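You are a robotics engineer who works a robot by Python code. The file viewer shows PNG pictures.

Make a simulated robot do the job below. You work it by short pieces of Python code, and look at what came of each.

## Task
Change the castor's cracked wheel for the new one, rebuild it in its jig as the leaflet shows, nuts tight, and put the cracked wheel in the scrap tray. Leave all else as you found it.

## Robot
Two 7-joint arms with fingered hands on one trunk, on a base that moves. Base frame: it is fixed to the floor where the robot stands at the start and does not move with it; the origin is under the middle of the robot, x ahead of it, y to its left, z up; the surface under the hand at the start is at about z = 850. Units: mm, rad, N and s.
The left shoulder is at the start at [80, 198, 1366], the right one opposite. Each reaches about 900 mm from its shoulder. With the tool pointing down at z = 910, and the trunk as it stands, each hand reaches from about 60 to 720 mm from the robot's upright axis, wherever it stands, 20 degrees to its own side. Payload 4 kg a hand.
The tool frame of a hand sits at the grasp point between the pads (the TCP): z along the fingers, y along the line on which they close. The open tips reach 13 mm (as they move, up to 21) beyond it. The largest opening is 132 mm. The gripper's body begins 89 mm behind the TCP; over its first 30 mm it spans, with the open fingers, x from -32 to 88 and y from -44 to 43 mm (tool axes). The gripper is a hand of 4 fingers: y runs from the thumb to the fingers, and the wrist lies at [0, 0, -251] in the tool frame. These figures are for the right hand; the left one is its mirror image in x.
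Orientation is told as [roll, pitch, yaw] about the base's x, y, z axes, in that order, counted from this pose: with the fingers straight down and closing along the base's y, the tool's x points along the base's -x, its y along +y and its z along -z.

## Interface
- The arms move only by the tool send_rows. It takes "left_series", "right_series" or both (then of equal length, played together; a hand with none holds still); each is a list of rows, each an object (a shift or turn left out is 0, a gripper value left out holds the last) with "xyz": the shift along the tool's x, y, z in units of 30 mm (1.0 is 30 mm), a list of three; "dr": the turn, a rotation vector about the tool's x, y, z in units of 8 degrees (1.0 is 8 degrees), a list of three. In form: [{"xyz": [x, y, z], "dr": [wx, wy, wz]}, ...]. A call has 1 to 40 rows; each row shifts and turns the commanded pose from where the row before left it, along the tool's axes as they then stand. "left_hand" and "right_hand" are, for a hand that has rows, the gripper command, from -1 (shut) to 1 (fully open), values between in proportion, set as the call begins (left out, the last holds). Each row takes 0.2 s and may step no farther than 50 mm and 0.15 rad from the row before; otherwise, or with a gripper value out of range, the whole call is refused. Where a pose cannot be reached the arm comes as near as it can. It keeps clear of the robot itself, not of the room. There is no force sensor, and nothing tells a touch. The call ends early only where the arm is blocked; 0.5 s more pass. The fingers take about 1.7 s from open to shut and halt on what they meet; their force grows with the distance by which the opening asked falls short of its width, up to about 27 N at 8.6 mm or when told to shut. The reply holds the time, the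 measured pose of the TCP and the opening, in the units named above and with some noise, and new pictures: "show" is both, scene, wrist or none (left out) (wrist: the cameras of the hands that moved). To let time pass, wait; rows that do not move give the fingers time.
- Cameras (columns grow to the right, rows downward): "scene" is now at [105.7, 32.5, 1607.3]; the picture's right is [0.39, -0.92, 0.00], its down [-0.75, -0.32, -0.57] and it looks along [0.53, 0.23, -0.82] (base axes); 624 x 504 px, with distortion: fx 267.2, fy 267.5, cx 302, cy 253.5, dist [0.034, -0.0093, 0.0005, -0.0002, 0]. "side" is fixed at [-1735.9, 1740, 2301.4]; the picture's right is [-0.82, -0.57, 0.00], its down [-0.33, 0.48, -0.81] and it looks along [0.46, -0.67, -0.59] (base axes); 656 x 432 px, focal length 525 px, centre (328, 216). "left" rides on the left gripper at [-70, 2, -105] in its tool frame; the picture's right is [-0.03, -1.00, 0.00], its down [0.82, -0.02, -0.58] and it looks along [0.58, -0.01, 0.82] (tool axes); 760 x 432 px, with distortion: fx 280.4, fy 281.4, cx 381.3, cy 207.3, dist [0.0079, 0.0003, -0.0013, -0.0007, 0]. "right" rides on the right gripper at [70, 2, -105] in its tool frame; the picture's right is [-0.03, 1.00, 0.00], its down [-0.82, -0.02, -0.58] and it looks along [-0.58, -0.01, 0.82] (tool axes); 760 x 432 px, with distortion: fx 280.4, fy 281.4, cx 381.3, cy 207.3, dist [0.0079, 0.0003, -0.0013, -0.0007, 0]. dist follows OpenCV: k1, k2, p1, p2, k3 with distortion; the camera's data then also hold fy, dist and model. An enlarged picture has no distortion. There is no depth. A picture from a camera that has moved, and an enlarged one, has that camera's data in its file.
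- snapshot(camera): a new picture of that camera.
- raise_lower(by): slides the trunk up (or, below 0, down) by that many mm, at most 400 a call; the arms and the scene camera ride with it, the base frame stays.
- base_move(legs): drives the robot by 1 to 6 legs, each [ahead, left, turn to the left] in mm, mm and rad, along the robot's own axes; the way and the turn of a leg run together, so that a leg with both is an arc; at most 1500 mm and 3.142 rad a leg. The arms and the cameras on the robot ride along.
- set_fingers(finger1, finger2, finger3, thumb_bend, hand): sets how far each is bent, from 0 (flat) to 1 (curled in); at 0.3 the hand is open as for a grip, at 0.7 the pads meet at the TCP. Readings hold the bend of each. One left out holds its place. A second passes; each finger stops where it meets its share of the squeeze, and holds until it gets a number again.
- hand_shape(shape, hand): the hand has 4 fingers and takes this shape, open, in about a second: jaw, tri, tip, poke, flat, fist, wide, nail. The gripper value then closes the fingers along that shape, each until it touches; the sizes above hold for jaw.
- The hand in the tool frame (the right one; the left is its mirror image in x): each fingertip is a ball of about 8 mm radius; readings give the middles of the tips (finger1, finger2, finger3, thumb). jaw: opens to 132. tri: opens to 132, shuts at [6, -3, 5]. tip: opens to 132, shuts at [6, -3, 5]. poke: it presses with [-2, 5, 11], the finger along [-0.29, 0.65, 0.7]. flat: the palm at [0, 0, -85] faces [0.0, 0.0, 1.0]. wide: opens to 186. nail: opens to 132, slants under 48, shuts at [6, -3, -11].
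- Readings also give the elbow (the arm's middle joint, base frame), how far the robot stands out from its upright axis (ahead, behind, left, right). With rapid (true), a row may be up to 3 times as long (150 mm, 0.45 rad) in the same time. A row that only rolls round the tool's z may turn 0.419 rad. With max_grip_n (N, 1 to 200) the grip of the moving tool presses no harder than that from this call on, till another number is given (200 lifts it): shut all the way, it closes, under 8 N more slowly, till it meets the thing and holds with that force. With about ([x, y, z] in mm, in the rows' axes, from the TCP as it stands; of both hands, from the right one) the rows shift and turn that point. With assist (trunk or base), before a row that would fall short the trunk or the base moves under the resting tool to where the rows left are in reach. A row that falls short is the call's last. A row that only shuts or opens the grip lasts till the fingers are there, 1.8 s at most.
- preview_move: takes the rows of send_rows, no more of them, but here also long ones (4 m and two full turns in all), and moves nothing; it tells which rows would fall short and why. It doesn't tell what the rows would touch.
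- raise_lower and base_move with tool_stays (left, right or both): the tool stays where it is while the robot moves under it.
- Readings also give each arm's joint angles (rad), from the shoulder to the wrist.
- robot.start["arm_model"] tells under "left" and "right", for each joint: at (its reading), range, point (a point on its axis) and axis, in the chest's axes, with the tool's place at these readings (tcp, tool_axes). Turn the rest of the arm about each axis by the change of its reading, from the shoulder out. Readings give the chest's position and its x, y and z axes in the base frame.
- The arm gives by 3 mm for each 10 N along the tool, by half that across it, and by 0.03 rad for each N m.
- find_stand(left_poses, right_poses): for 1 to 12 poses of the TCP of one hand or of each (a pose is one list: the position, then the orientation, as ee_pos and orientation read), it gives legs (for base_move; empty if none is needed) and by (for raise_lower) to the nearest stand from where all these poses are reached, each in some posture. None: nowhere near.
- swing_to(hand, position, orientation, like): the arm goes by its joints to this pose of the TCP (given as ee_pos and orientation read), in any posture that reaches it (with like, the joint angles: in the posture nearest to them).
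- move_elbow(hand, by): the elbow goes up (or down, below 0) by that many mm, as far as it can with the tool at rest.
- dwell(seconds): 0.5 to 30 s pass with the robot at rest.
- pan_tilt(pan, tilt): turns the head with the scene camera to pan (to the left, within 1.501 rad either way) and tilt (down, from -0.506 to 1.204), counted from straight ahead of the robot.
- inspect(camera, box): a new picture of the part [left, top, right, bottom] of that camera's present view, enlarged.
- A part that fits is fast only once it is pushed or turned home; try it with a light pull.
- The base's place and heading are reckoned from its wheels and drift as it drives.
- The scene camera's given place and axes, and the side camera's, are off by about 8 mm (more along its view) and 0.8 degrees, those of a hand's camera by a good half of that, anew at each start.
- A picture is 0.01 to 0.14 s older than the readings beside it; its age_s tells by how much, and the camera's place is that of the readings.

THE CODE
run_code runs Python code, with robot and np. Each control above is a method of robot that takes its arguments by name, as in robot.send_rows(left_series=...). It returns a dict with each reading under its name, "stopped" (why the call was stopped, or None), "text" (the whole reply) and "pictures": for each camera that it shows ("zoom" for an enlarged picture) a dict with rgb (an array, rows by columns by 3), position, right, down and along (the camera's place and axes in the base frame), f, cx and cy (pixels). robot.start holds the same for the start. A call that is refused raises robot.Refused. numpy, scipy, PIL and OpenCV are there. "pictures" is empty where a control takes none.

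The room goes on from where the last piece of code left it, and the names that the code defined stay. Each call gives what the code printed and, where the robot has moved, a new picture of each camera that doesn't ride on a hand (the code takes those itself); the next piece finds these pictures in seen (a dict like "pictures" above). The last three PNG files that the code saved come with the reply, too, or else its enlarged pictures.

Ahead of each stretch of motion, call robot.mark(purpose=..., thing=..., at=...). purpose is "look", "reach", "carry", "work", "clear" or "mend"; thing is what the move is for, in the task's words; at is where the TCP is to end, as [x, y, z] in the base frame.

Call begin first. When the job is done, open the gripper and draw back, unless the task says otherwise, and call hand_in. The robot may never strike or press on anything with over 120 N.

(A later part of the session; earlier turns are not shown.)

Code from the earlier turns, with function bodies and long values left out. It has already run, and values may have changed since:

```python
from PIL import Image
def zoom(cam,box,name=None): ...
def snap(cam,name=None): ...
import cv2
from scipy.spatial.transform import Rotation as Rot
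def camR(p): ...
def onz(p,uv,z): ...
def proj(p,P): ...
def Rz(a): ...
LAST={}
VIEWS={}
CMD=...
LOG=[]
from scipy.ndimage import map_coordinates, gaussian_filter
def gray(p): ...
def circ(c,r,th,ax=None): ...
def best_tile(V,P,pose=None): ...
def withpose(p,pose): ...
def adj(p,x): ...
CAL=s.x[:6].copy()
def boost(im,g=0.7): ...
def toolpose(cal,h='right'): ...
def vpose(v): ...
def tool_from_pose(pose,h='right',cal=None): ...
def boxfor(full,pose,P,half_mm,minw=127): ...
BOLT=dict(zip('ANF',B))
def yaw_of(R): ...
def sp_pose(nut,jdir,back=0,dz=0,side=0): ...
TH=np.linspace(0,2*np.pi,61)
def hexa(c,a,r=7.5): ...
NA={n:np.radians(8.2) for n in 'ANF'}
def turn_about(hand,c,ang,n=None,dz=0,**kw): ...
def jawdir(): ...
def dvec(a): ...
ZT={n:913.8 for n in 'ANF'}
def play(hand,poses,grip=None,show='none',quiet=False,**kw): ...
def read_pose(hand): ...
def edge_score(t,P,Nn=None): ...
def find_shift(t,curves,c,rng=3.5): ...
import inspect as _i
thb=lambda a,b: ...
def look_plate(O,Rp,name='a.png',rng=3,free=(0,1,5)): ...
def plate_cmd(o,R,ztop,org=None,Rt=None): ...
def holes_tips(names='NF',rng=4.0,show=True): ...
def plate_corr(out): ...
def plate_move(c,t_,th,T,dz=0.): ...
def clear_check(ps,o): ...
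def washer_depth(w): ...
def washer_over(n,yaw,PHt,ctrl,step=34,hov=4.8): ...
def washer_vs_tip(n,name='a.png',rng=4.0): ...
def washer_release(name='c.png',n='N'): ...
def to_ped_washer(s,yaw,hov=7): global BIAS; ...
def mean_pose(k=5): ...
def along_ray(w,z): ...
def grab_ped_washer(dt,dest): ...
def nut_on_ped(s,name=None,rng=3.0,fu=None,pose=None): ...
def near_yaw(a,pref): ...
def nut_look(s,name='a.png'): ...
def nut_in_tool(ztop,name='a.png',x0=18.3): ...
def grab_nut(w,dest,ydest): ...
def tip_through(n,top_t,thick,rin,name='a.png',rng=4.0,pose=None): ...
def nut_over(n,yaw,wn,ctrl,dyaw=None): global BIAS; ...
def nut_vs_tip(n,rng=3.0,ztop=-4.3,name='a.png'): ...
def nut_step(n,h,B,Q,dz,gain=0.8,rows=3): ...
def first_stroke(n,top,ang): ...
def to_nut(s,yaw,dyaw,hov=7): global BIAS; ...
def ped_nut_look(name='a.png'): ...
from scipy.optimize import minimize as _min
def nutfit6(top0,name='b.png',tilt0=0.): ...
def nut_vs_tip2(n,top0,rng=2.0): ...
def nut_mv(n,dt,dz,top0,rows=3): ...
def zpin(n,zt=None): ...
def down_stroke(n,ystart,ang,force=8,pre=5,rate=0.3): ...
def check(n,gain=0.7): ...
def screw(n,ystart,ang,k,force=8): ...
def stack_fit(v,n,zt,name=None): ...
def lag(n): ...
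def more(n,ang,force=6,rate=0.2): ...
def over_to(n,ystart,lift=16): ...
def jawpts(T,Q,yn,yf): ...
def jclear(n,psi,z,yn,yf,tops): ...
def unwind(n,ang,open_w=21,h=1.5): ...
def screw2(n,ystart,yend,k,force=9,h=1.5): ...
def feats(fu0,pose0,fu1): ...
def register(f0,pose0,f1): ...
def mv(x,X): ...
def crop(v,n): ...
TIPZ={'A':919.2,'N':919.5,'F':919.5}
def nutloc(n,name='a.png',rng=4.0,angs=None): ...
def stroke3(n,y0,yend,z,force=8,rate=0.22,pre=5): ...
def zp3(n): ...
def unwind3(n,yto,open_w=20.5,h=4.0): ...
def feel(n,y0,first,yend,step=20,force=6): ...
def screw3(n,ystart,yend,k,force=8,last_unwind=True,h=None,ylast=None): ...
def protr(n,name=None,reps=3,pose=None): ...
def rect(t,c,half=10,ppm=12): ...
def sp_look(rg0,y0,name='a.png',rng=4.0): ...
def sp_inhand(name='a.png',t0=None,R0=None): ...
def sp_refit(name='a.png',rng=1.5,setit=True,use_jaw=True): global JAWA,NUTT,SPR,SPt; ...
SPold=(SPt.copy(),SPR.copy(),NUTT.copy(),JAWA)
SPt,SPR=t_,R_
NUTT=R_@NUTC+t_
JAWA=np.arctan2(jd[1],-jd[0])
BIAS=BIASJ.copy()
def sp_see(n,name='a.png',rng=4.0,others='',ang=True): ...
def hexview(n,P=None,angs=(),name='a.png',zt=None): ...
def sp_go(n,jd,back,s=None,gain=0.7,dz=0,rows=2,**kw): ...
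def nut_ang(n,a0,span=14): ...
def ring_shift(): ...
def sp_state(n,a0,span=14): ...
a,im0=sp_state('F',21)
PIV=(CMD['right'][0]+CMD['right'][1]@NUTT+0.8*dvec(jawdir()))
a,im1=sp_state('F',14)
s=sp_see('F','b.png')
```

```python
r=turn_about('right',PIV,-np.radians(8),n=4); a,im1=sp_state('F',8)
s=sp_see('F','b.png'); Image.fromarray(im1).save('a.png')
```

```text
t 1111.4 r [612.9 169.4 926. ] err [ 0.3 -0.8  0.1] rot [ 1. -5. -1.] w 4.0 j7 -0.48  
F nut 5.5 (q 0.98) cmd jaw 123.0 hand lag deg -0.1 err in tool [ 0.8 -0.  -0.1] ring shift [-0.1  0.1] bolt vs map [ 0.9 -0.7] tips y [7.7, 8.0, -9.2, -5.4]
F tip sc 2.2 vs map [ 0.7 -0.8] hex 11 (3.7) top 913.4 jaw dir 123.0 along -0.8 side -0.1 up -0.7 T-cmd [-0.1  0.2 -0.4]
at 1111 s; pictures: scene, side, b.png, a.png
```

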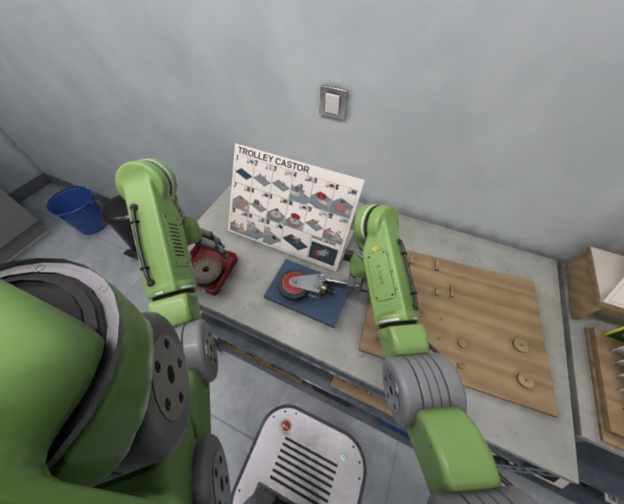

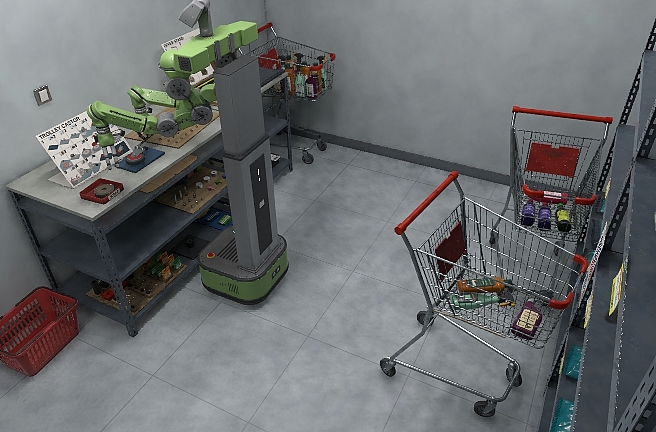

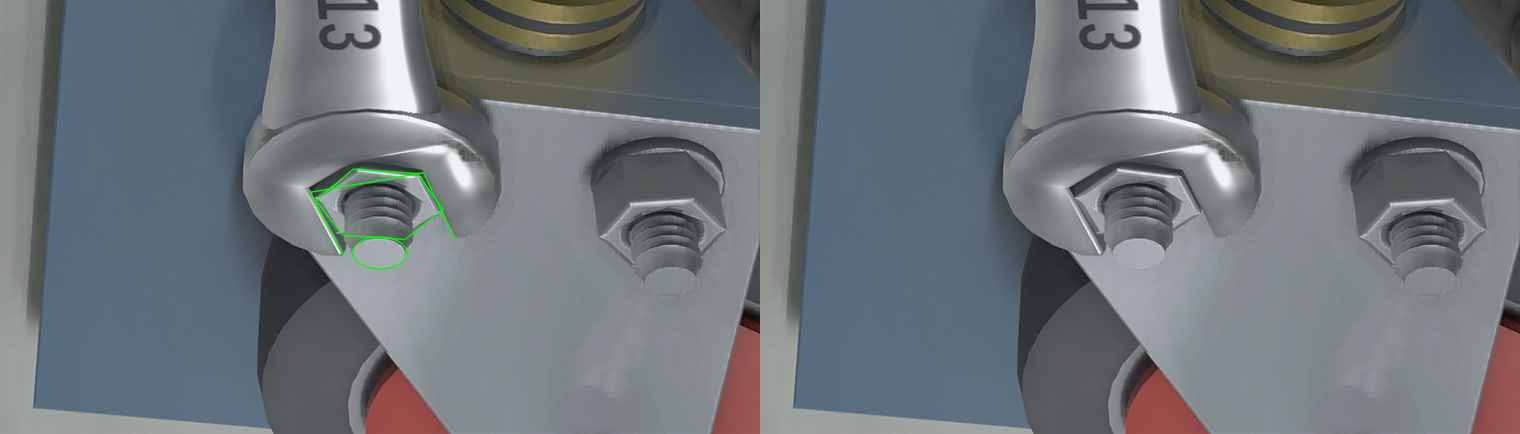

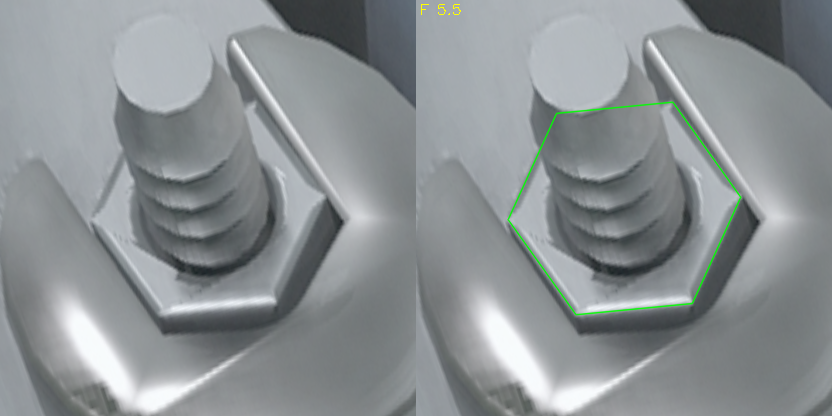

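```python
def sp_state(n,a0,span=14):
    a,im,off,q=nut_ang(n,a0,span); rs_=ring_shift(); r=LAST; Tr,Qr=read_pose('right'); er=Rot.from_matrix(Qr@CMD['right'][1].T).as_rotvec(); jd=np.degrees(jawdir())%360
    lg=(a-jd+30)%60-30; et=Qr.T@(Tr-CMD['right'][0])
    print(n,'nut %.1f (q %.2f)'%(a,q),'cmd jaw %.1f'%jd,'nut lag %.1f'%lg,'hand lag %.1f'%np.degrees(er[2]),'err in tool',et.round(1),'ring shift',rs_.round(1),'bolt vs map',off.round(1),'tips y',[q_[1] for q_ in r['right_fingertips']])
    return dict(a=a,im=im,lag=lg,hl=np.degrees(er[2]),rs=rs_,off=off,q=q)
def pull(n,a,steps,maxlag=4.5):
    for d in steps:
        r=turn_about('right',PIV,-np.radians(d),n=max(2,int(np.ceil(d/3))),quiet=True); st=sp_state(n,a-d/2,d/2+5); a=st['a']
        if r['stopped'] or st['lag']>maxlag or np.abs(st['rs']).max()>0.8 or np.linalg.norm(st['off']-[0.3,-1])>2.6 or st['hl']>1.3: break
    NA[n]=np.radians(a); Image.fromarray(st['im']).save('a.png'); return st
st=pull('F',5.5,[12,12,12,10,7]); s=sp_see('F','b.png')
```

```text
F nut -11.5 (q 0.38) cmd jaw 111.0 nut lag -2.5 hand lag -0.2 err in tool [-0.3  1.  -0.9] ring shift [-0.1  0.2] bolt vs map [ 2.7 -5.6] tips y [7.7, 8.0, -8.8, -6.4]
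F tip sc 1.9 vs map [ 2.7 -5.4] hex 46 (1.6) top 914.0 jaw dir 110.8 along 3.9 side 2.1 up 0.1 T-cmd [-4.2  3.8  0.4]
at 1112 s; pictures: scene, side, a.png, b.png
```

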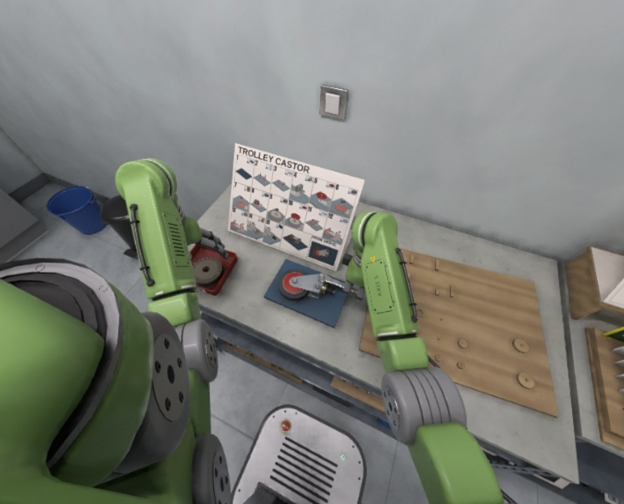

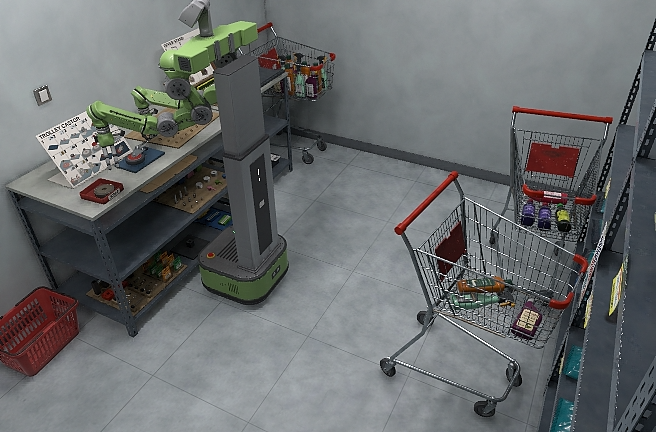

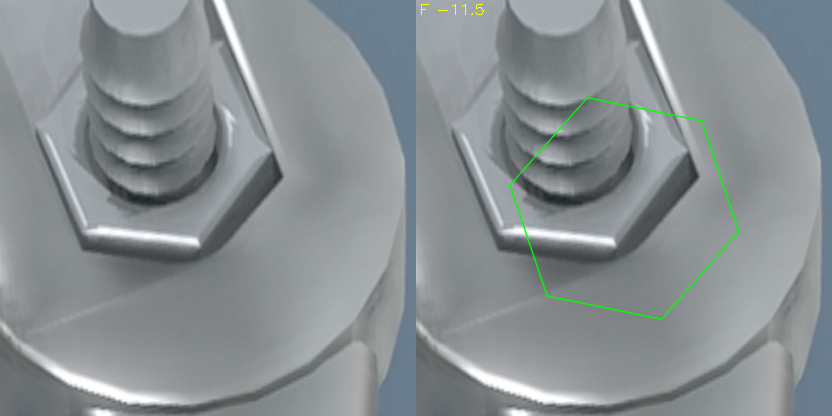

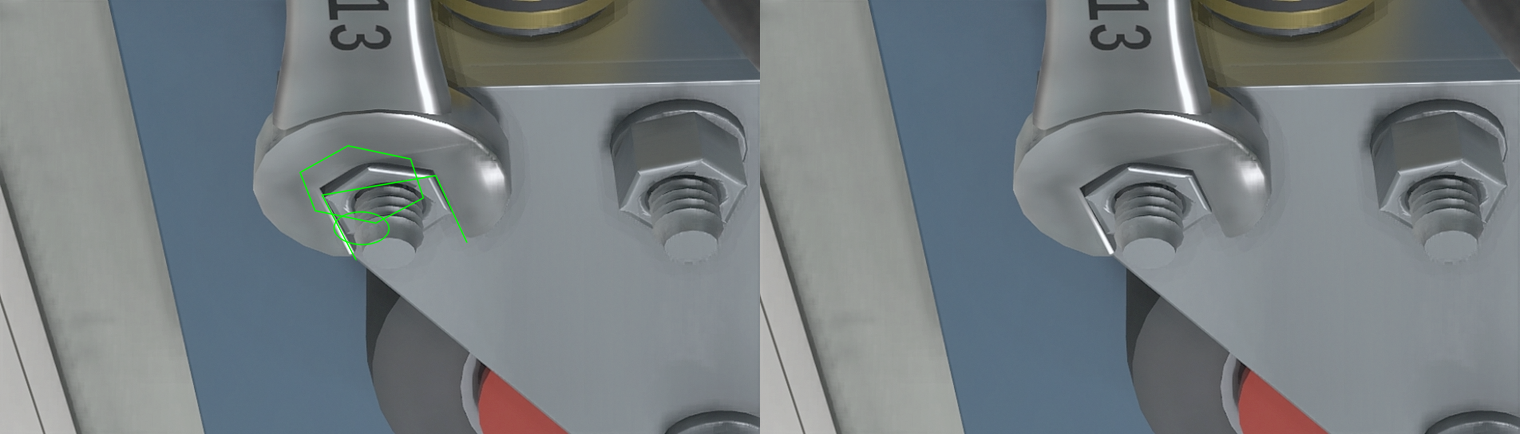

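```python
_src=_i.getsource(nut_ang).replace("uv,sc=find_shift(t,[circ(c,3.05,TH)],c,5.0); P=onz(t,uv,c[2])","c1=np.r_[(T+Q@NUTT+0.7*dvec(yaw_of(Q)+JAWA))[:2],c[2]] if ONNUT else c; uv,sc=find_shift(t,[circ(c1,3.05,TH)],c1,1.3 if ONNUT else 3.5); P=onz(t,uv,c[2])")
exec(_src); ONNUT=True
st=sp_state('F',-5.5)
if st['lag']<4.5: st=pull('F',st['a'],[12,12,10,8,6])
Image.fromarray(boost(zoom('right',[335,265,455,345])['rgb'],0.7)).save('b.png')
```

```text
F nut -6.5 (q 0.99) cmd jaw 111.0 nut lag 2.5 hand lag -0.2 err in tool [-0.3  1.  -0.9] ring shift [-0.1  0.2] bolt vs map [-0.8 -1.1] tips y [7.7, 8.0, -8.8, -6.4]
F nut -18.0 (q 0.98) cmd jaw 99.0 nut lag 3.0 hand lag 0.0 err in tool [ 1.4  0.6 -0.5] ring shift [-0.1  0.2] bolt vs map [ 0.5 -0.6] tips y [7.7, 8.0, -8.7, -6.4]
F nut -30.5 (q 0.98) cmd jaw 87.0 nut lag 2.5 hand lag -0.3 err in tool [-0.2  1.  -1.9] ring shift [-0.1  0.3] bolt vs map [1.5 0.8] tips y [7.7, 8.0, -8.7, -5.2]
F nut -39.5 (q 0.98) cmd jaw 77.0 nut lag 3.5 hand lag 0.2 err in tool [-0.1 -0.3  0.8] ring shift [-0.1  0.2] bolt vs map [ 1.2 -1.2] tips y [7.7, 8.0, -7.2, -5.2]
F nut -47.5 (q 0.98) cmd jaw 69.0 nut lag 3.5 hand lag -0.1 err in tool [0.4 2.  1.3] ring shift [-0.1  0.2] bolt vs map [ 0.8 -0.6] tips y [7.7, 8.0, -7.2, -6.1]
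F nut -53.0 (q 0.98) cmd jaw 63.0 nut lag 4.0 hand lag 0.1 err in tool [ 0.  -0.1  0.8] ring shift [-0.1  0.2] bolt vs map [-0.1 -2. ] tips y [7.7, 8.0, -7.2, -6.1]
at 1118 s; pictures: scene, side, a.png, b.png
```

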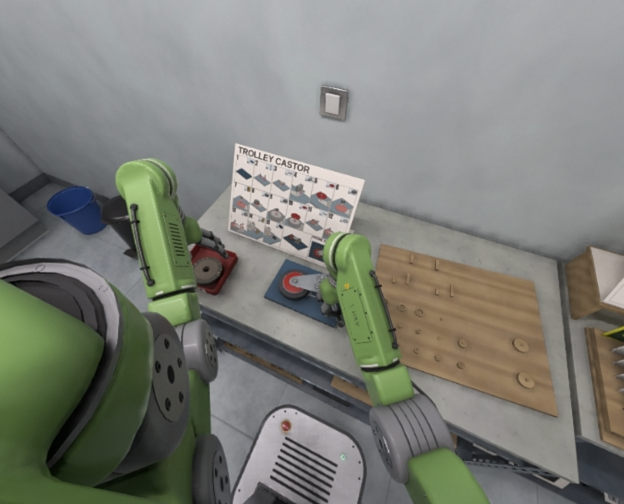

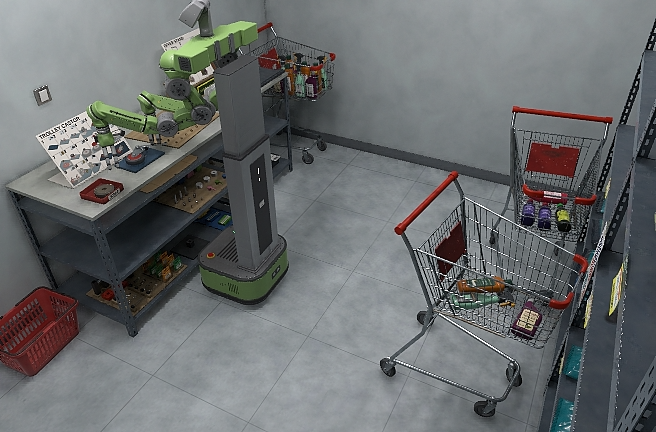

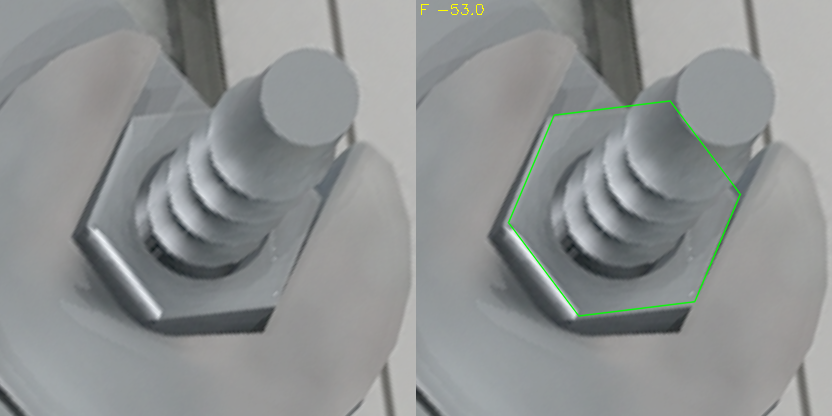

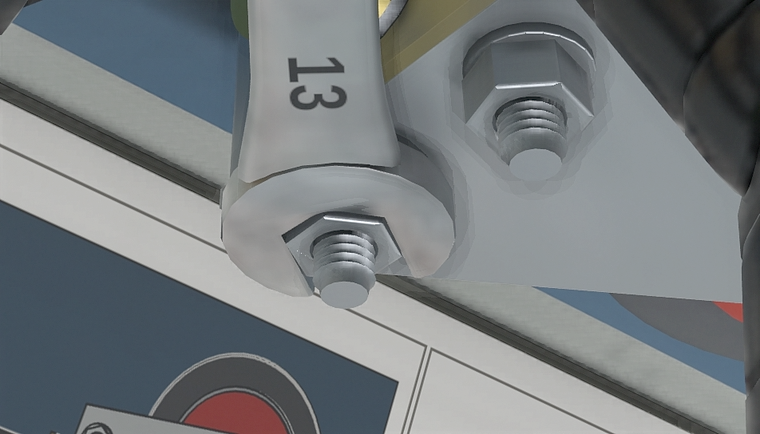

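```python
st=pull('F',st['a'],[3,3,3],maxlag=6.5)
ims=[st['im'][:,:416]]
for v in ('v9','v10'):
    ps_=vpose(v); t=best_tile(VIEWS[v],BOLT['F'],ps_); c=BOLT['F'].copy(); uv,sc=find_shift(t,[circ(c,3.05,TH)],c,2.0); P=onz(t,uv,c[2]); ims.append(rect(t,np.r_[P[:2],919.5-6.05],13,16))
Image.fromarray(np.hstack(ims)).save('b.png')
```

```text
F nut -56.0 (q 0.98) cmd jaw 60.0 nut lag 4.0 hand lag 0.0 err in tool [-0.3 -0.4 -0.1] ring shift [-0.1  0.2] bolt vs map [-0.  -1.5] tips y [7.7, 8.0, -7.2, -6.1]
F nut -58.5 (q 0.98) cmd jaw 57.0 nut lag 4.5 hand lag 0.5 err in tool [ 0.4 -0.6  0.1] ring shift [-0.1  0. ] bolt vs map [ 0.1 -0.8] tips y [7.7, 8.0, -7.2, -6.1]
F nut -62.5 (q 0.98) cmd jaw 54.0 nut lag 3.5 hand lag 0.1 err in tool [ 0.1  0.2 -0.1] ring shift [-0.1  0.2] bolt vs map [0.4 0.1] tips y [7.7, 8.0, -7.2, -6.1]
at 1120 s; pictures: scene, side, a.png, b.png
```

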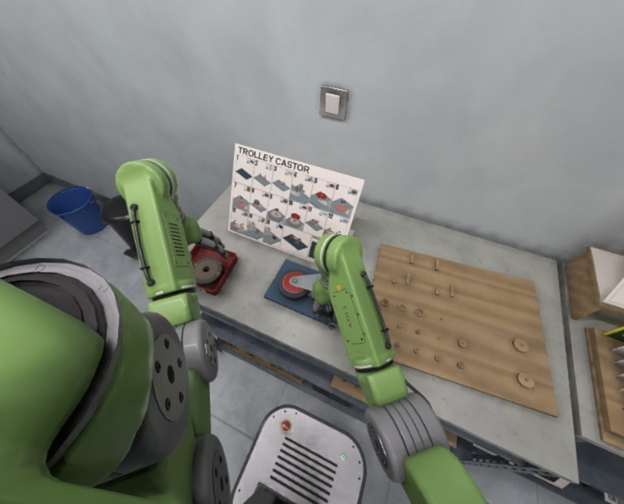

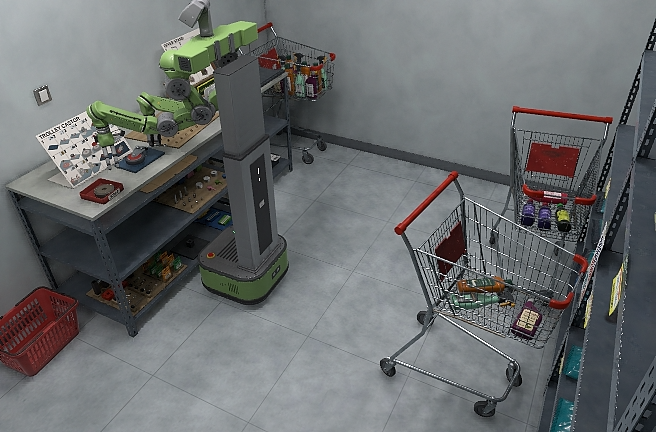

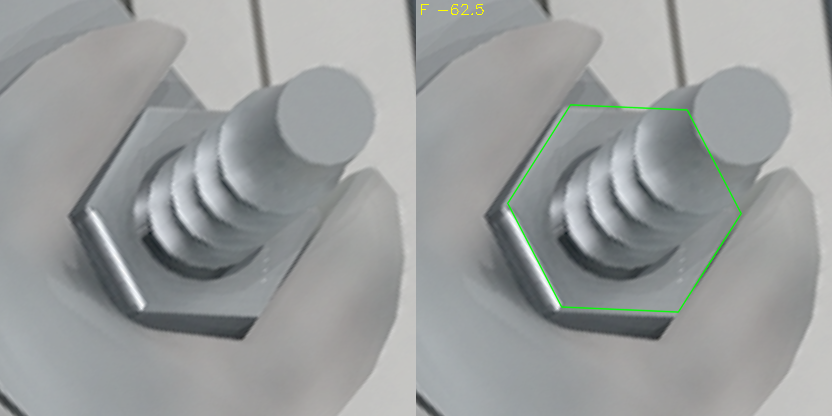

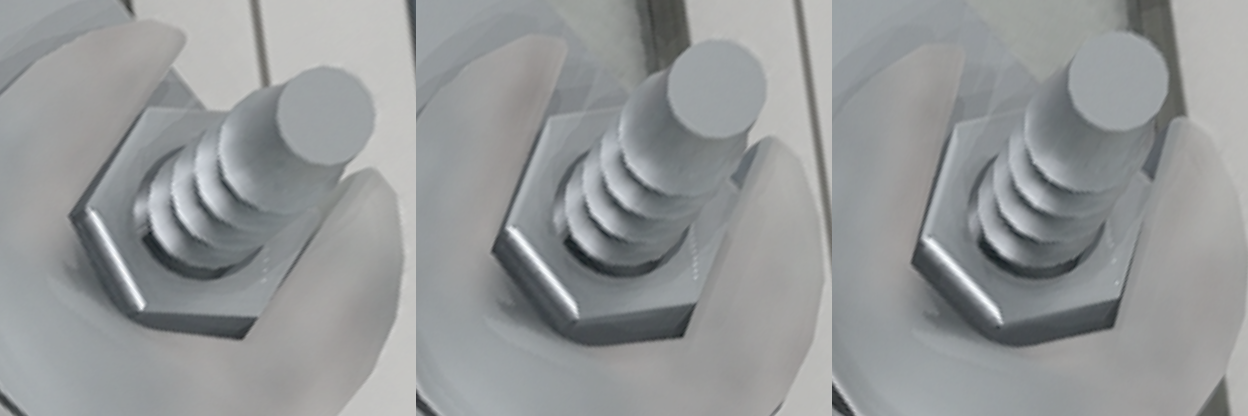

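```python
def tipfit(t,c,rng):
    uv,sc=find_shift(t,[circ(c,3.05,TH)],c,rng); P=onz(t,uv,c[2])
    f=lambda x:-edge_score(t,circ(P+[x[0],x[1],0],x[2],TH)[None]).mean()
    m=_min(f,[0,0,3.05],method='Nelder-Mead',options=dict(initial_simplex=np.array([[0,0,3.05],[.1,0,3.05],[0,.1,3.05],[0,0,3.12]]),xatol=.005,fatol=1e-4))
    return P+[m.x[0],m.x[1],0],m.x[2],-m.fun
def unroll(t,P,cam,label=''):
    """side strip of the bolt: rows are heights under the tip on the near generatrix (radius 4.3)"""
    d=cam-P; b=np.arctan2(d[1],d[0]); zs=np.arange(0,9,0.025); an=b+np.radians(np.arange(-50,50.1,1))
    X=np.stack([P[0]+4.3*np.cos(an)[None]+0*zs[:,None],P[1]+4.3*np.sin(an)[None]+0*zs[:,None],P[2]-zs[:,None]+0*an[None]],-1); U=proj(t,X.reshape(-1,3)).reshape(len(zs),len(an),2).astype(np.float32)
    im=np.ascontiguousarray(cv2.remap(boost(t['rgb'],0.7),U[...,0],U[...,1],cv2.INTER_CUBIC)); g=gaussian_filter(im.mean(-1)[:,20:81].mean(1).astype(float),2); gr=np.gradient(g); m=(zs>4.9)&(zs<6.9); z=zs[m][gr[m].argmax()]
    cv2.putText(im,label,(2,12),0,0.4,(255,255,0)); cv2.putText(im,'%.2f'%z,(2,350),0,0.45,(255,255,0)); im[int(z/0.025),:12]=(0,255,0); return im,z,np.degrees(b)%360
def prot_now(n,label='now'):
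    fu=snap('right'); pose=adj(fu,CAL+np.r_[camR(fu).T@BIAS,0,0,0]); T,Q=tool_from_pose(pose); dz=0.5*(read_pose('right')[0][2]-0.5-T[2]); pose=(pose[0]+[0,0,dz],pose[1])
    c=np.array([*BOLT[n][:2],TIPZ[n]]); t=withpose(zoom('right',boxfor(fu,pose,c-[0,0,3],11)),pose); P,rr,sc=tipfit(t,c,2.5); im,z,b=unroll(t,P,pose[0],label+n); print(label,n,'%.2f bearing %.0f tip r %.2f sc %.1f'%(z,b,rr,sc),(P-c).round(1)); return im
ims=[]
for v,n in [('v8','F'),('v9','F'),('v10','F'),('v11','F'),('v13','F'),('v7','N'),('v8','N'),('v9','N'),('v13','N'),('v14','N')]:
    ps_=vpose(v); t=best_tile(VIEWS[v],BOLT[n],ps_); P,rr,sc=tipfit(t,BOLT[n].copy(),2.0); im,z,b=unroll(t,P,ps_[0],v+n); ims.append(im); print(v,n,'%.2f bearing %.0f tip r %.2f sc %.1f'%(z,b,rr,sc))
ims+=[prot_now('F'),prot_now('N')]
Image.fromarray(cv2.resize(np.hstack(ims),None,fx=1.25,fy=1.5)).save('a.png')
```

```text
v8 F 6.20 bearing 234 tip r 2.90 sc 3.1
v9 F 6.10 bearing 232 tip r 2.98 sc 3.1
v10 F 6.20 bearing 238 tip r 2.98 sc 2.9
v11 F 6.05 bearing 245 tip r 2.91 sc 2.0
v13 F 6.10 bearing 227 tip r 2.87 sc 3.1
v7 N 6.15 bearing 243 tip r 2.94 sc 2.5
v8 N 6.12 bearing 242 tip r 2.91 sc 2.5
v9 N 6.10 bearing 241 tip r 2.92 sc 2.5
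v13 N 6.12 bearing 234 tip r 2.91 sc 2.6
v14 N 6.15 bearing 232 tip r 2.92 sc 2.7
now F 6.28 bearing 218 tip r 2.95 sc 3.1 [0.4 0.2 0. ]
now N 6.12 bearing 225 tip r 2.95 sc 2.8 [0.9 0.9 0. ]
at 1120 s; pictures: a.png
```

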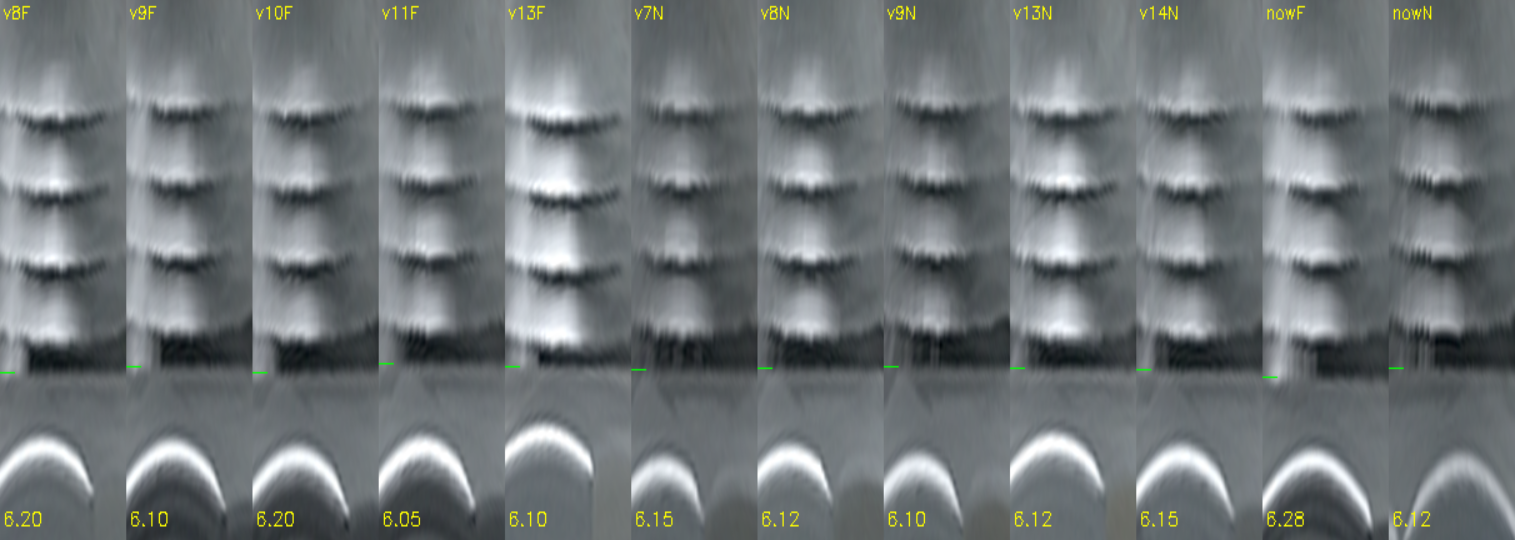

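```python
ims=[]
for v in ['v8','v9','v10','v11','v12','v17','v18','v19','v20','v21','v22','v23']:
    V_=VIEWS[v]; c=V_['cmd']; ps_=vpose(v); T_,Q_=tool_from_pose(ps_); rd=V_['read']
    n=min('FN',key=lambda k:np.linalg.norm((T_+Q_@SPold[2]-BOLT[k])[:2]))
    er=Rot.from_matrix(Q_@c[1].T).as_rotvec(); f_=withpose(V_['full'],toolpose(CAL)); uv,sc=find_shift(f_,[circ(SPold[0],10.05,TH),circ(SPold[0],7.25,TH)],SPold[0],5.0)
    print(v,n,'cmd yaw %.1f'%np.degrees(yaw_of(c[1])),'hand lag %.1f'%np.degrees(er[2]),'T-cmd tool',(Q_.T@(T_-c[0])).round(1),'ring',(onz(f_,uv,SPold[0][2])-SPold[0])[:2].round(1),'jaw-nut',(T_+Q_@SPold[2]-BOLT[n])[:2].round(1))
    t=best_tile(V_,BOLT[n],ps_); im=np.ascontiguousarray(rect(t,np.r_[BOLT[n][:2],913.45],13,10)); cv2.putText(im,v+n+' jaw %.0f'%(np.degrees(yaw_of(Q_))+15.3),(3,12),0,0.45,(255,255,0)); ims.append(im)
Image.fromarray(np.vstack([np.hstack(ims[:6]),np.hstack(ims[6:])])).save('a.png')
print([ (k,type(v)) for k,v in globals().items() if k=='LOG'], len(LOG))
```

```text
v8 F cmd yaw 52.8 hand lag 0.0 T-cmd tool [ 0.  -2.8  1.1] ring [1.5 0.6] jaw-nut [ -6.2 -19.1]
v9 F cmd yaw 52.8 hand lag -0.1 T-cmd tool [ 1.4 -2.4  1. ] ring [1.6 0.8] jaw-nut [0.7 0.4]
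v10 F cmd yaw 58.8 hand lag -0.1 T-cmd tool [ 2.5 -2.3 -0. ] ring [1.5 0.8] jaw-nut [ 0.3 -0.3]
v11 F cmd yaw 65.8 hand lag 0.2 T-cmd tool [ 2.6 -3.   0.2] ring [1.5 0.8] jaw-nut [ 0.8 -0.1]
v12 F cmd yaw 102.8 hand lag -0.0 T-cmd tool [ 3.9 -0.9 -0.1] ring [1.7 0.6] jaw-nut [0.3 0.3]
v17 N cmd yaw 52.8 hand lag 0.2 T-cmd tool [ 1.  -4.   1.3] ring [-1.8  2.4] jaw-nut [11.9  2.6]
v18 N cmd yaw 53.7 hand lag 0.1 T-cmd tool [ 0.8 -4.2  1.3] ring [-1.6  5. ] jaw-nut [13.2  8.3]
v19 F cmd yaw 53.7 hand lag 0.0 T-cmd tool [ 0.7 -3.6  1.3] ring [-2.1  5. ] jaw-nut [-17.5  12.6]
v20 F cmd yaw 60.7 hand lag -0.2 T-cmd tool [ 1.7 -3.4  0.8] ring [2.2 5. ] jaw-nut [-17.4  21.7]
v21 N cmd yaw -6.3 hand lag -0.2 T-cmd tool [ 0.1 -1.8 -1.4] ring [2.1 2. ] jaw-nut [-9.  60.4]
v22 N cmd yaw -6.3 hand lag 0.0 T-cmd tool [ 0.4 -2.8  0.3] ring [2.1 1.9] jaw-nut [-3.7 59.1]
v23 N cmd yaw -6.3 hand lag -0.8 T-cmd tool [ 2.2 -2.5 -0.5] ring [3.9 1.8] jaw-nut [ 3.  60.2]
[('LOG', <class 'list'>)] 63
at 1120 s; pictures: a.png
```

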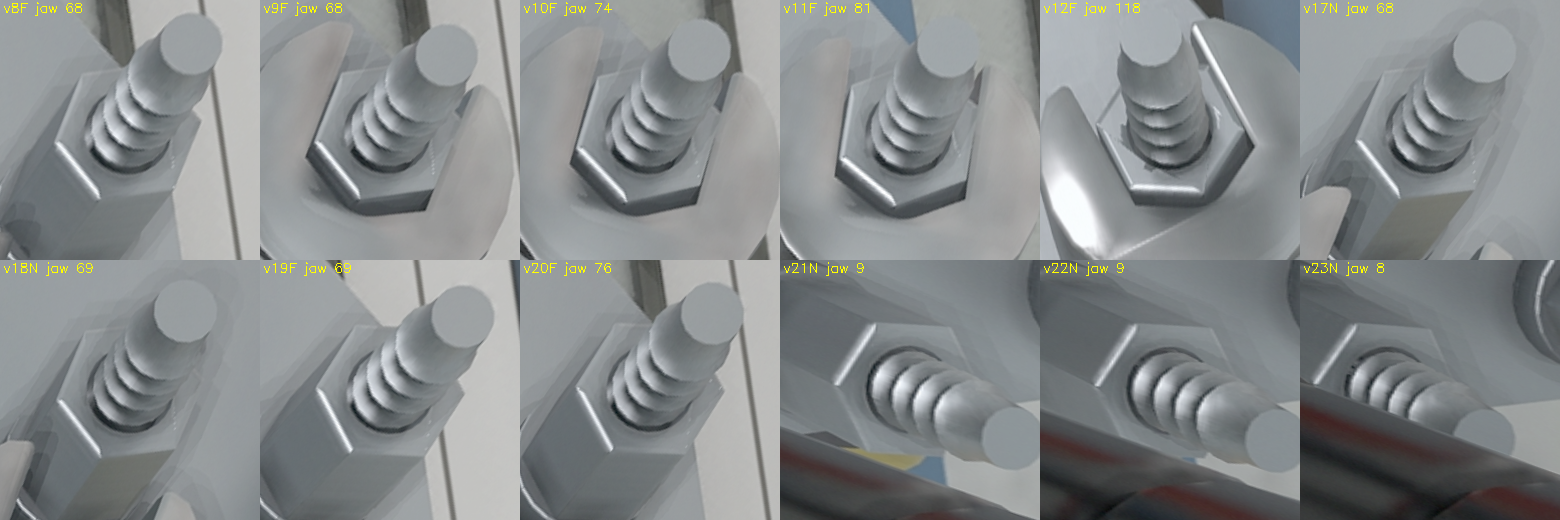

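```python
st=pull('F',st['a'],[6],maxlag=6.5); im=prot_now('F')
Image.fromarray(boost(zoom('right',[335,255,455,335])['rgb'],0.7)).save('b.png')
```

```text
F nut -68.0 (q 0.98) cmd jaw 48.0 nut lag 4.0 hand lag -0.1 err in tool [0.3 0.6 1.1] ring shift [-0.   0.2] bolt vs map [-0.4 -1.3] tips y [7.7, 8.0, -9.2, -6.1]
now F 6.25 bearing 212 tip r 2.95 sc 3.0 [-0.4 -1.4  0. ]
at 1121 s; pictures: scene, side, a.png, b.png
```

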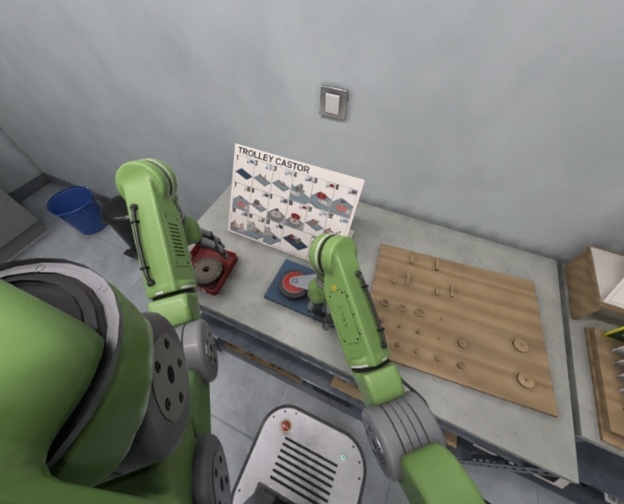

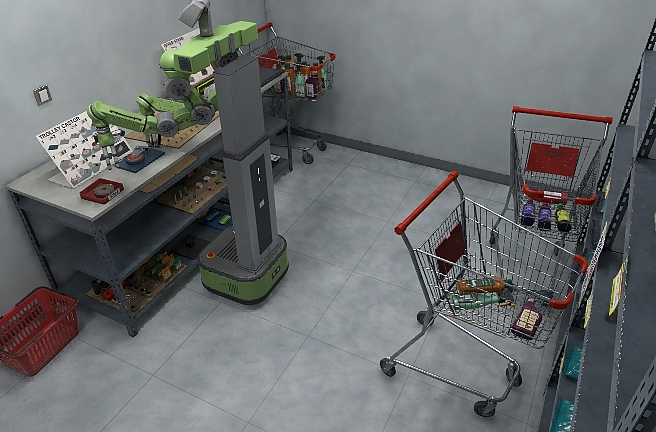

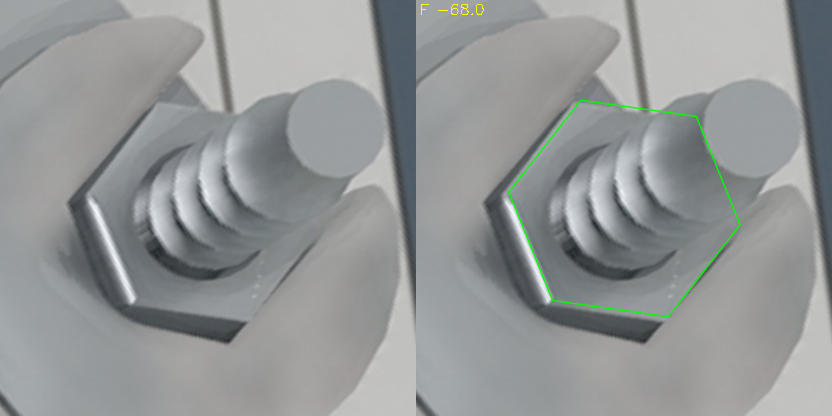

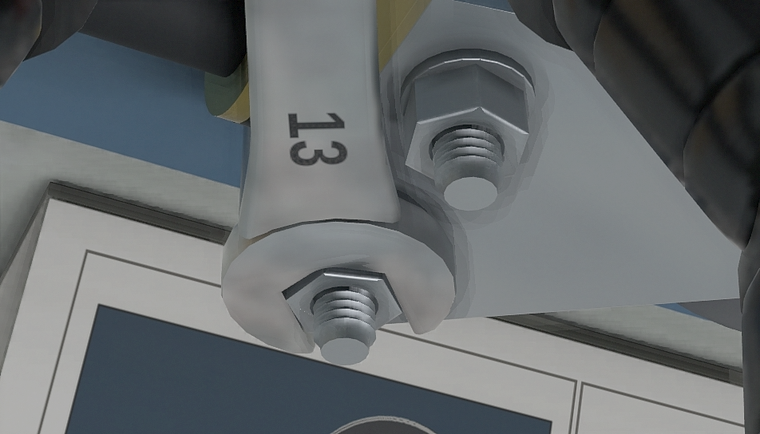

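```python
def sp_over(n,jd,back=17,dz=1.0,slide=9,lift=14,unload=3.5,piv=None):
    p,Rc=CMD['right']; piv=np.array([*PIV[:2],0.]); A_=Rz(np.radians(unload)); p1,R1=piv+A_@(p-piv),A_@Rc; j=yaw_of(R1)+JAWA; c1=p1+R1@NUTT
    P,Q=sp_pose(n,np.radians(jd),back=back,dz=dz); c4=P+Q@NUTT
    c2=c1-slide*dvec(j)+[0,0,0.5]; c3=c2-4*dvec(j)+[0,0,lift]; ps=[(p1,R1),(c1-0.5*slide*dvec(j)-R1@NUTT,R1),(c2-R1@NUTT,R1),(0.5*(c2+c3)-R1@NUTT,R1),(c3-R1@NUTT,R1)]
    dy=(yaw_of(Q)-yaw_of(R1)+np.pi)%(2*np.pi)-np.pi; k=max(3,int(np.ceil(abs(dy)/0.13))+1,int(np.linalg.norm(c4-c3)/18)+1); w=np.r_[0.5,np.ones(k-2),0.5]; s_=np.cumsum(w)/w.sum()
    c5=np.r_[(c4-3*dvec(np.radians(jd)))[:2],c3[2]]
    for a in s_:
        R2=Rz(dy*a)@R1; ps.append((c3+(c5-c3)*a+[0,0,4*np.sin(np.pi*a)]-R2@NUTT,R2))
    ps+=[(0.5*(c5+c4)-Q@NUTT,Q),(P,Q),(P,Q)]
    robot.mark(purpose='reach',thing='nut',at=list(sp_pose(n,np.radians(jd))[0]))
    return play('right',ps)
NA['F']=np.radians(52); ZT['F']=913.7
r=sp_over('N',84,back=18,dz=1.5); ONNUT=False; s=sp_see('N'); st=sp_state('N',24); im=prot_now('N'); im2=prot_now('F')
Image.fromarray(st['im']).save('b.png')
```

```text
t 1123.6 r [509.4 149.6 928.3] err [0.9 1.1 1. ] rot [-7. -4. -2.] w 4.0 j7 0.155  
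N tip sc 2.2 vs map [-0.5 -1. ] hex 24 (3.0) top 913.3 jaw dir 83.9 along -15.4 side 0.1 up 1.3 T-cmd [-0.1  2.7  0.3]
N nut 23.0 (q 0.93) cmd jaw 84.0 nut lag -1.0 hand lag -0.1 err in tool [-1.4 -0.4 -1. ] ring shift [-0.1  0.3] bolt vs map [-0.4 -0.9] tips y [7.7, 8.0, -8.1, -4.7]
now N 6.18 bearing 249 tip r 2.93 sc 2.6 [-0.4 -0.8  0. ]
now F 6.15 bearing 241 tip r 2.92 sc 3.1 [-0.5 -1.2  0. ]
at 1124 s; pictures: scene, side, a.png, b.png
```

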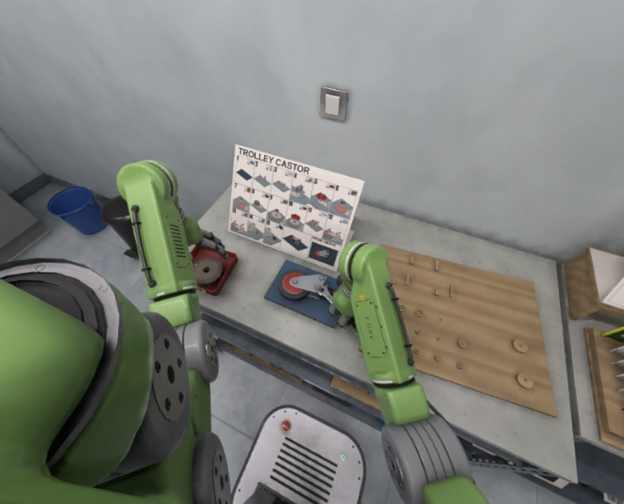

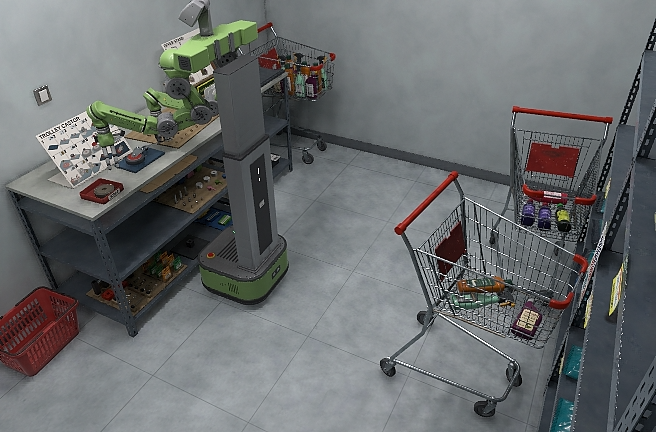

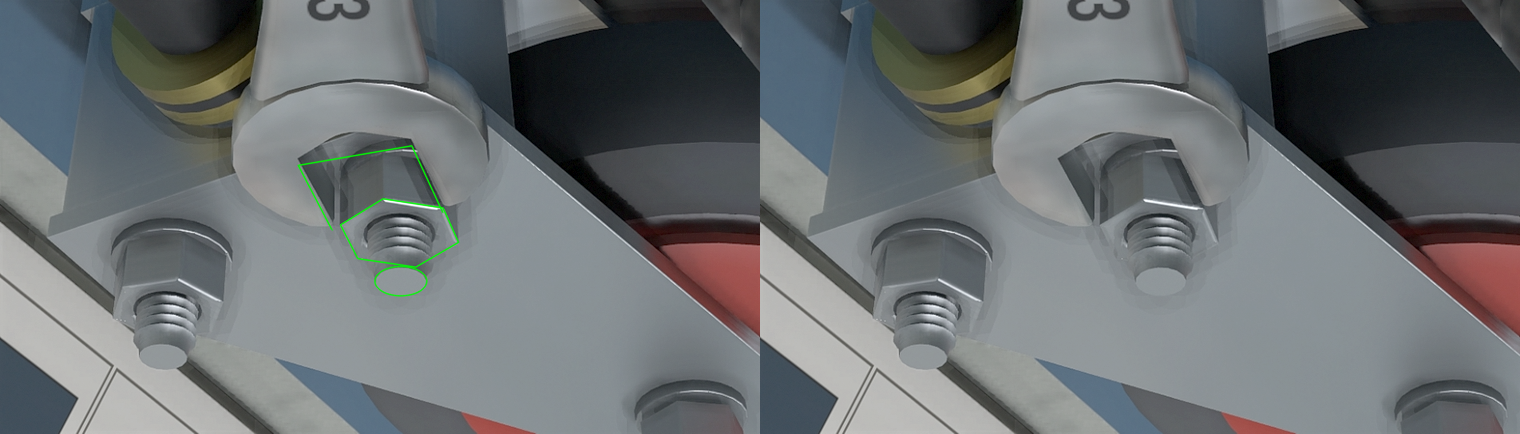

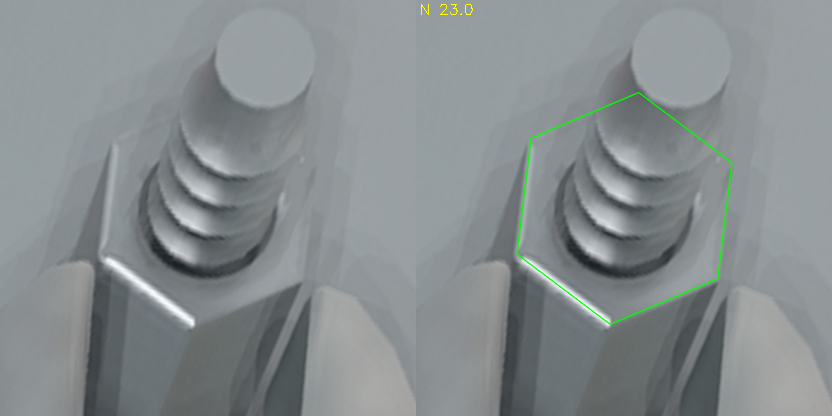

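```python
def groove(t,P,cam):
    d=cam-P; b=np.arctan2(d[1],d[0]); zs=np.arange(0,9,0.01); an=b+np.radians(np.arange(-16,16.1,1)); g=gray(t).mean(-1)
    def prof(r):
        X=np.stack([P[0]+r*np.cos(an)[None]+0*zs[:,None],P[1]+r*np.sin(an)[None]+0*zs[:,None],P[2]-zs[:,None]+0*an[None]],-1); U=proj(t,X.reshape(-1,3))
        return gaussian_filter(map_coordinates(g,[U[:,1],U[:,0]],order=3).reshape(len(zs),-1).mean(1),4)
    p1=prof(4.0); g1_=np.gradient(p1); m=(zs>1.3)&(zs<2.5); cs_=[np.interp(zs[m]+1.25*k,zs,g1_) for k in range(3)]; z1=zs[m][np.sum(cs_,0).argmin()]
    p2=prof(4.35); g2=np.gradient(p2); m=(zs>z1+3.3)&(zs<z1+5.2); zr=zs[m][g2[m].argmax()]
    return z1,zr,np.degrees(b)%360,np.degrees(np.arctan2(np.linalg.norm(d[:2]),d[2]))
def depth_now(n,reps=2):
    out=[]
    for _ in range(reps):
        fu=snap('right'); pose=adj(fu,CAL+np.r_[camR(fu).T@BIAS,0,0,0]); T,Q=tool_from_pose(pose); dz=0.5*(read_pose('right')[0][2]-0.5-T[2]); pose=(pose[0]+[0,0,dz],pose[1])
        c=np.array([*BOLT[n][:2],TIPZ[n]]); t=withpose(zoom('right',boxfor(fu,pose,c-[0,0,3],11)),pose); P,rr,sc=tipfit(t,c,2.5); out.append(groove(t,P,pose[0]))
    o=np.mean(out,0); print('now',n,'groove %.2f rim %.2f diff %.2f  bearing %.0f view %.0f'%(o[0],o[1],o[1]-o[0],o[2],o[3]),[round(q[1]-q[0],2) for q in out]); return o[1]-o[0]
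for v,n in [('v8','F'),('v9','F'),('v10','F'),('v11','F'),('v12','F'),('v13','F'),('v14','F'),('v7','N'),('v8','N'),('v9','N'),('v10','N'),('v11','N'),('v12','N'),('v13','N'),('v14','N'),('v17','N'),('v18','N'),('v21','N'),('v21','A'),('v22','A')]:
    ps_=vpose(v); c=np.array([*BOLT[n][:2],TIPZ[n]]); t=best_tile(VIEWS[v],c,ps_); P,rr,sc=tipfit(t,c,2.0); o=groove(t,P,ps_[0]); print(v,n,'groove %.2f rim %.2f diff %.2f  bearing %.0f view %.0f'%(o[0],o[1],o[1]-o[0],o[2],o[3]))
for n in 'NFA': depth_now(n)
```

```text
v8 F groove 2.11 rim 7.30 diff 5.19  bearing 234 view 60
v9 F groove 1.98 rim 7.17 diff 5.19  bearing 232 view 57
v10 F groove 2.08 rim 7.27 diff 5.19  bearing 238 view 57
v11 F groove 1.97 rim 7.16 diff 5.19  bearing 245 view 57
v12 F groove 2.02 rim 7.18 diff 5.16  bearing 282 view 57
v13 F groove 2.15 rim 7.12 diff 4.97  bearing 227 view 63
v14 F groove 2.14 rim 7.24 diff 5.10  bearing 225 view 60
v7 N groove 2.06 rim 6.11 diff 4.05  bearing 243 view 54
v8 N groove 2.05 rim 6.10 diff 4.05  bearing 242 view 57
v9 N groove 2.01 rim 6.06 diff 4.05  bearing 241 view 53
v10 N groove 2.06 rim 6.13 diff 4.07  bearing 248 view 54
v11 N groove 2.03 rim 6.10 diff 4.07  bearing 256 view 54
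v12 N groove 2.03 rim 7.22 diff 5.19  bearing 293 view 58
v13 N groove 2.05 rim 7.24 diff 5.19  bearing 234 view 60
v14 N groove 2.07 rim 6.13 diff 4.06  bearing 232 view 57
v17 N groove 2.09 rim 6.15 diff 4.06  bearing 235 view 57
v18 N groove 2.09 rim 6.15 diff 4.06  bearing 235 view 57
v21 N groove 2.13 rim 7.14 diff 5.01  bearing 155 view 62
v21 A groove 2.14 rim 6.54 diff 4.40  bearing 174 view 57
v22 A groove 2.17 rim 6.55 diff 4.38  bearing 175 view 58
now N groove 2.06 rim 7.25 diff 5.19  bearing 249 view 59 [np.float64(5.19), np.float64(5.19)]
now F groove 2.07 rim 6.13 diff 4.06  bearing 241 view 61 [np.float64(4.06), np.float64(4.07)]
now A groove 2.06 rim 5.85 diff 3.79  bearing 259 view 65 [np.float64(3.79), np.float64(3.78)]
at 1124 s; pictures: 2327_zoom.png, 2329_zoom.png, 2331_zoom.png
```

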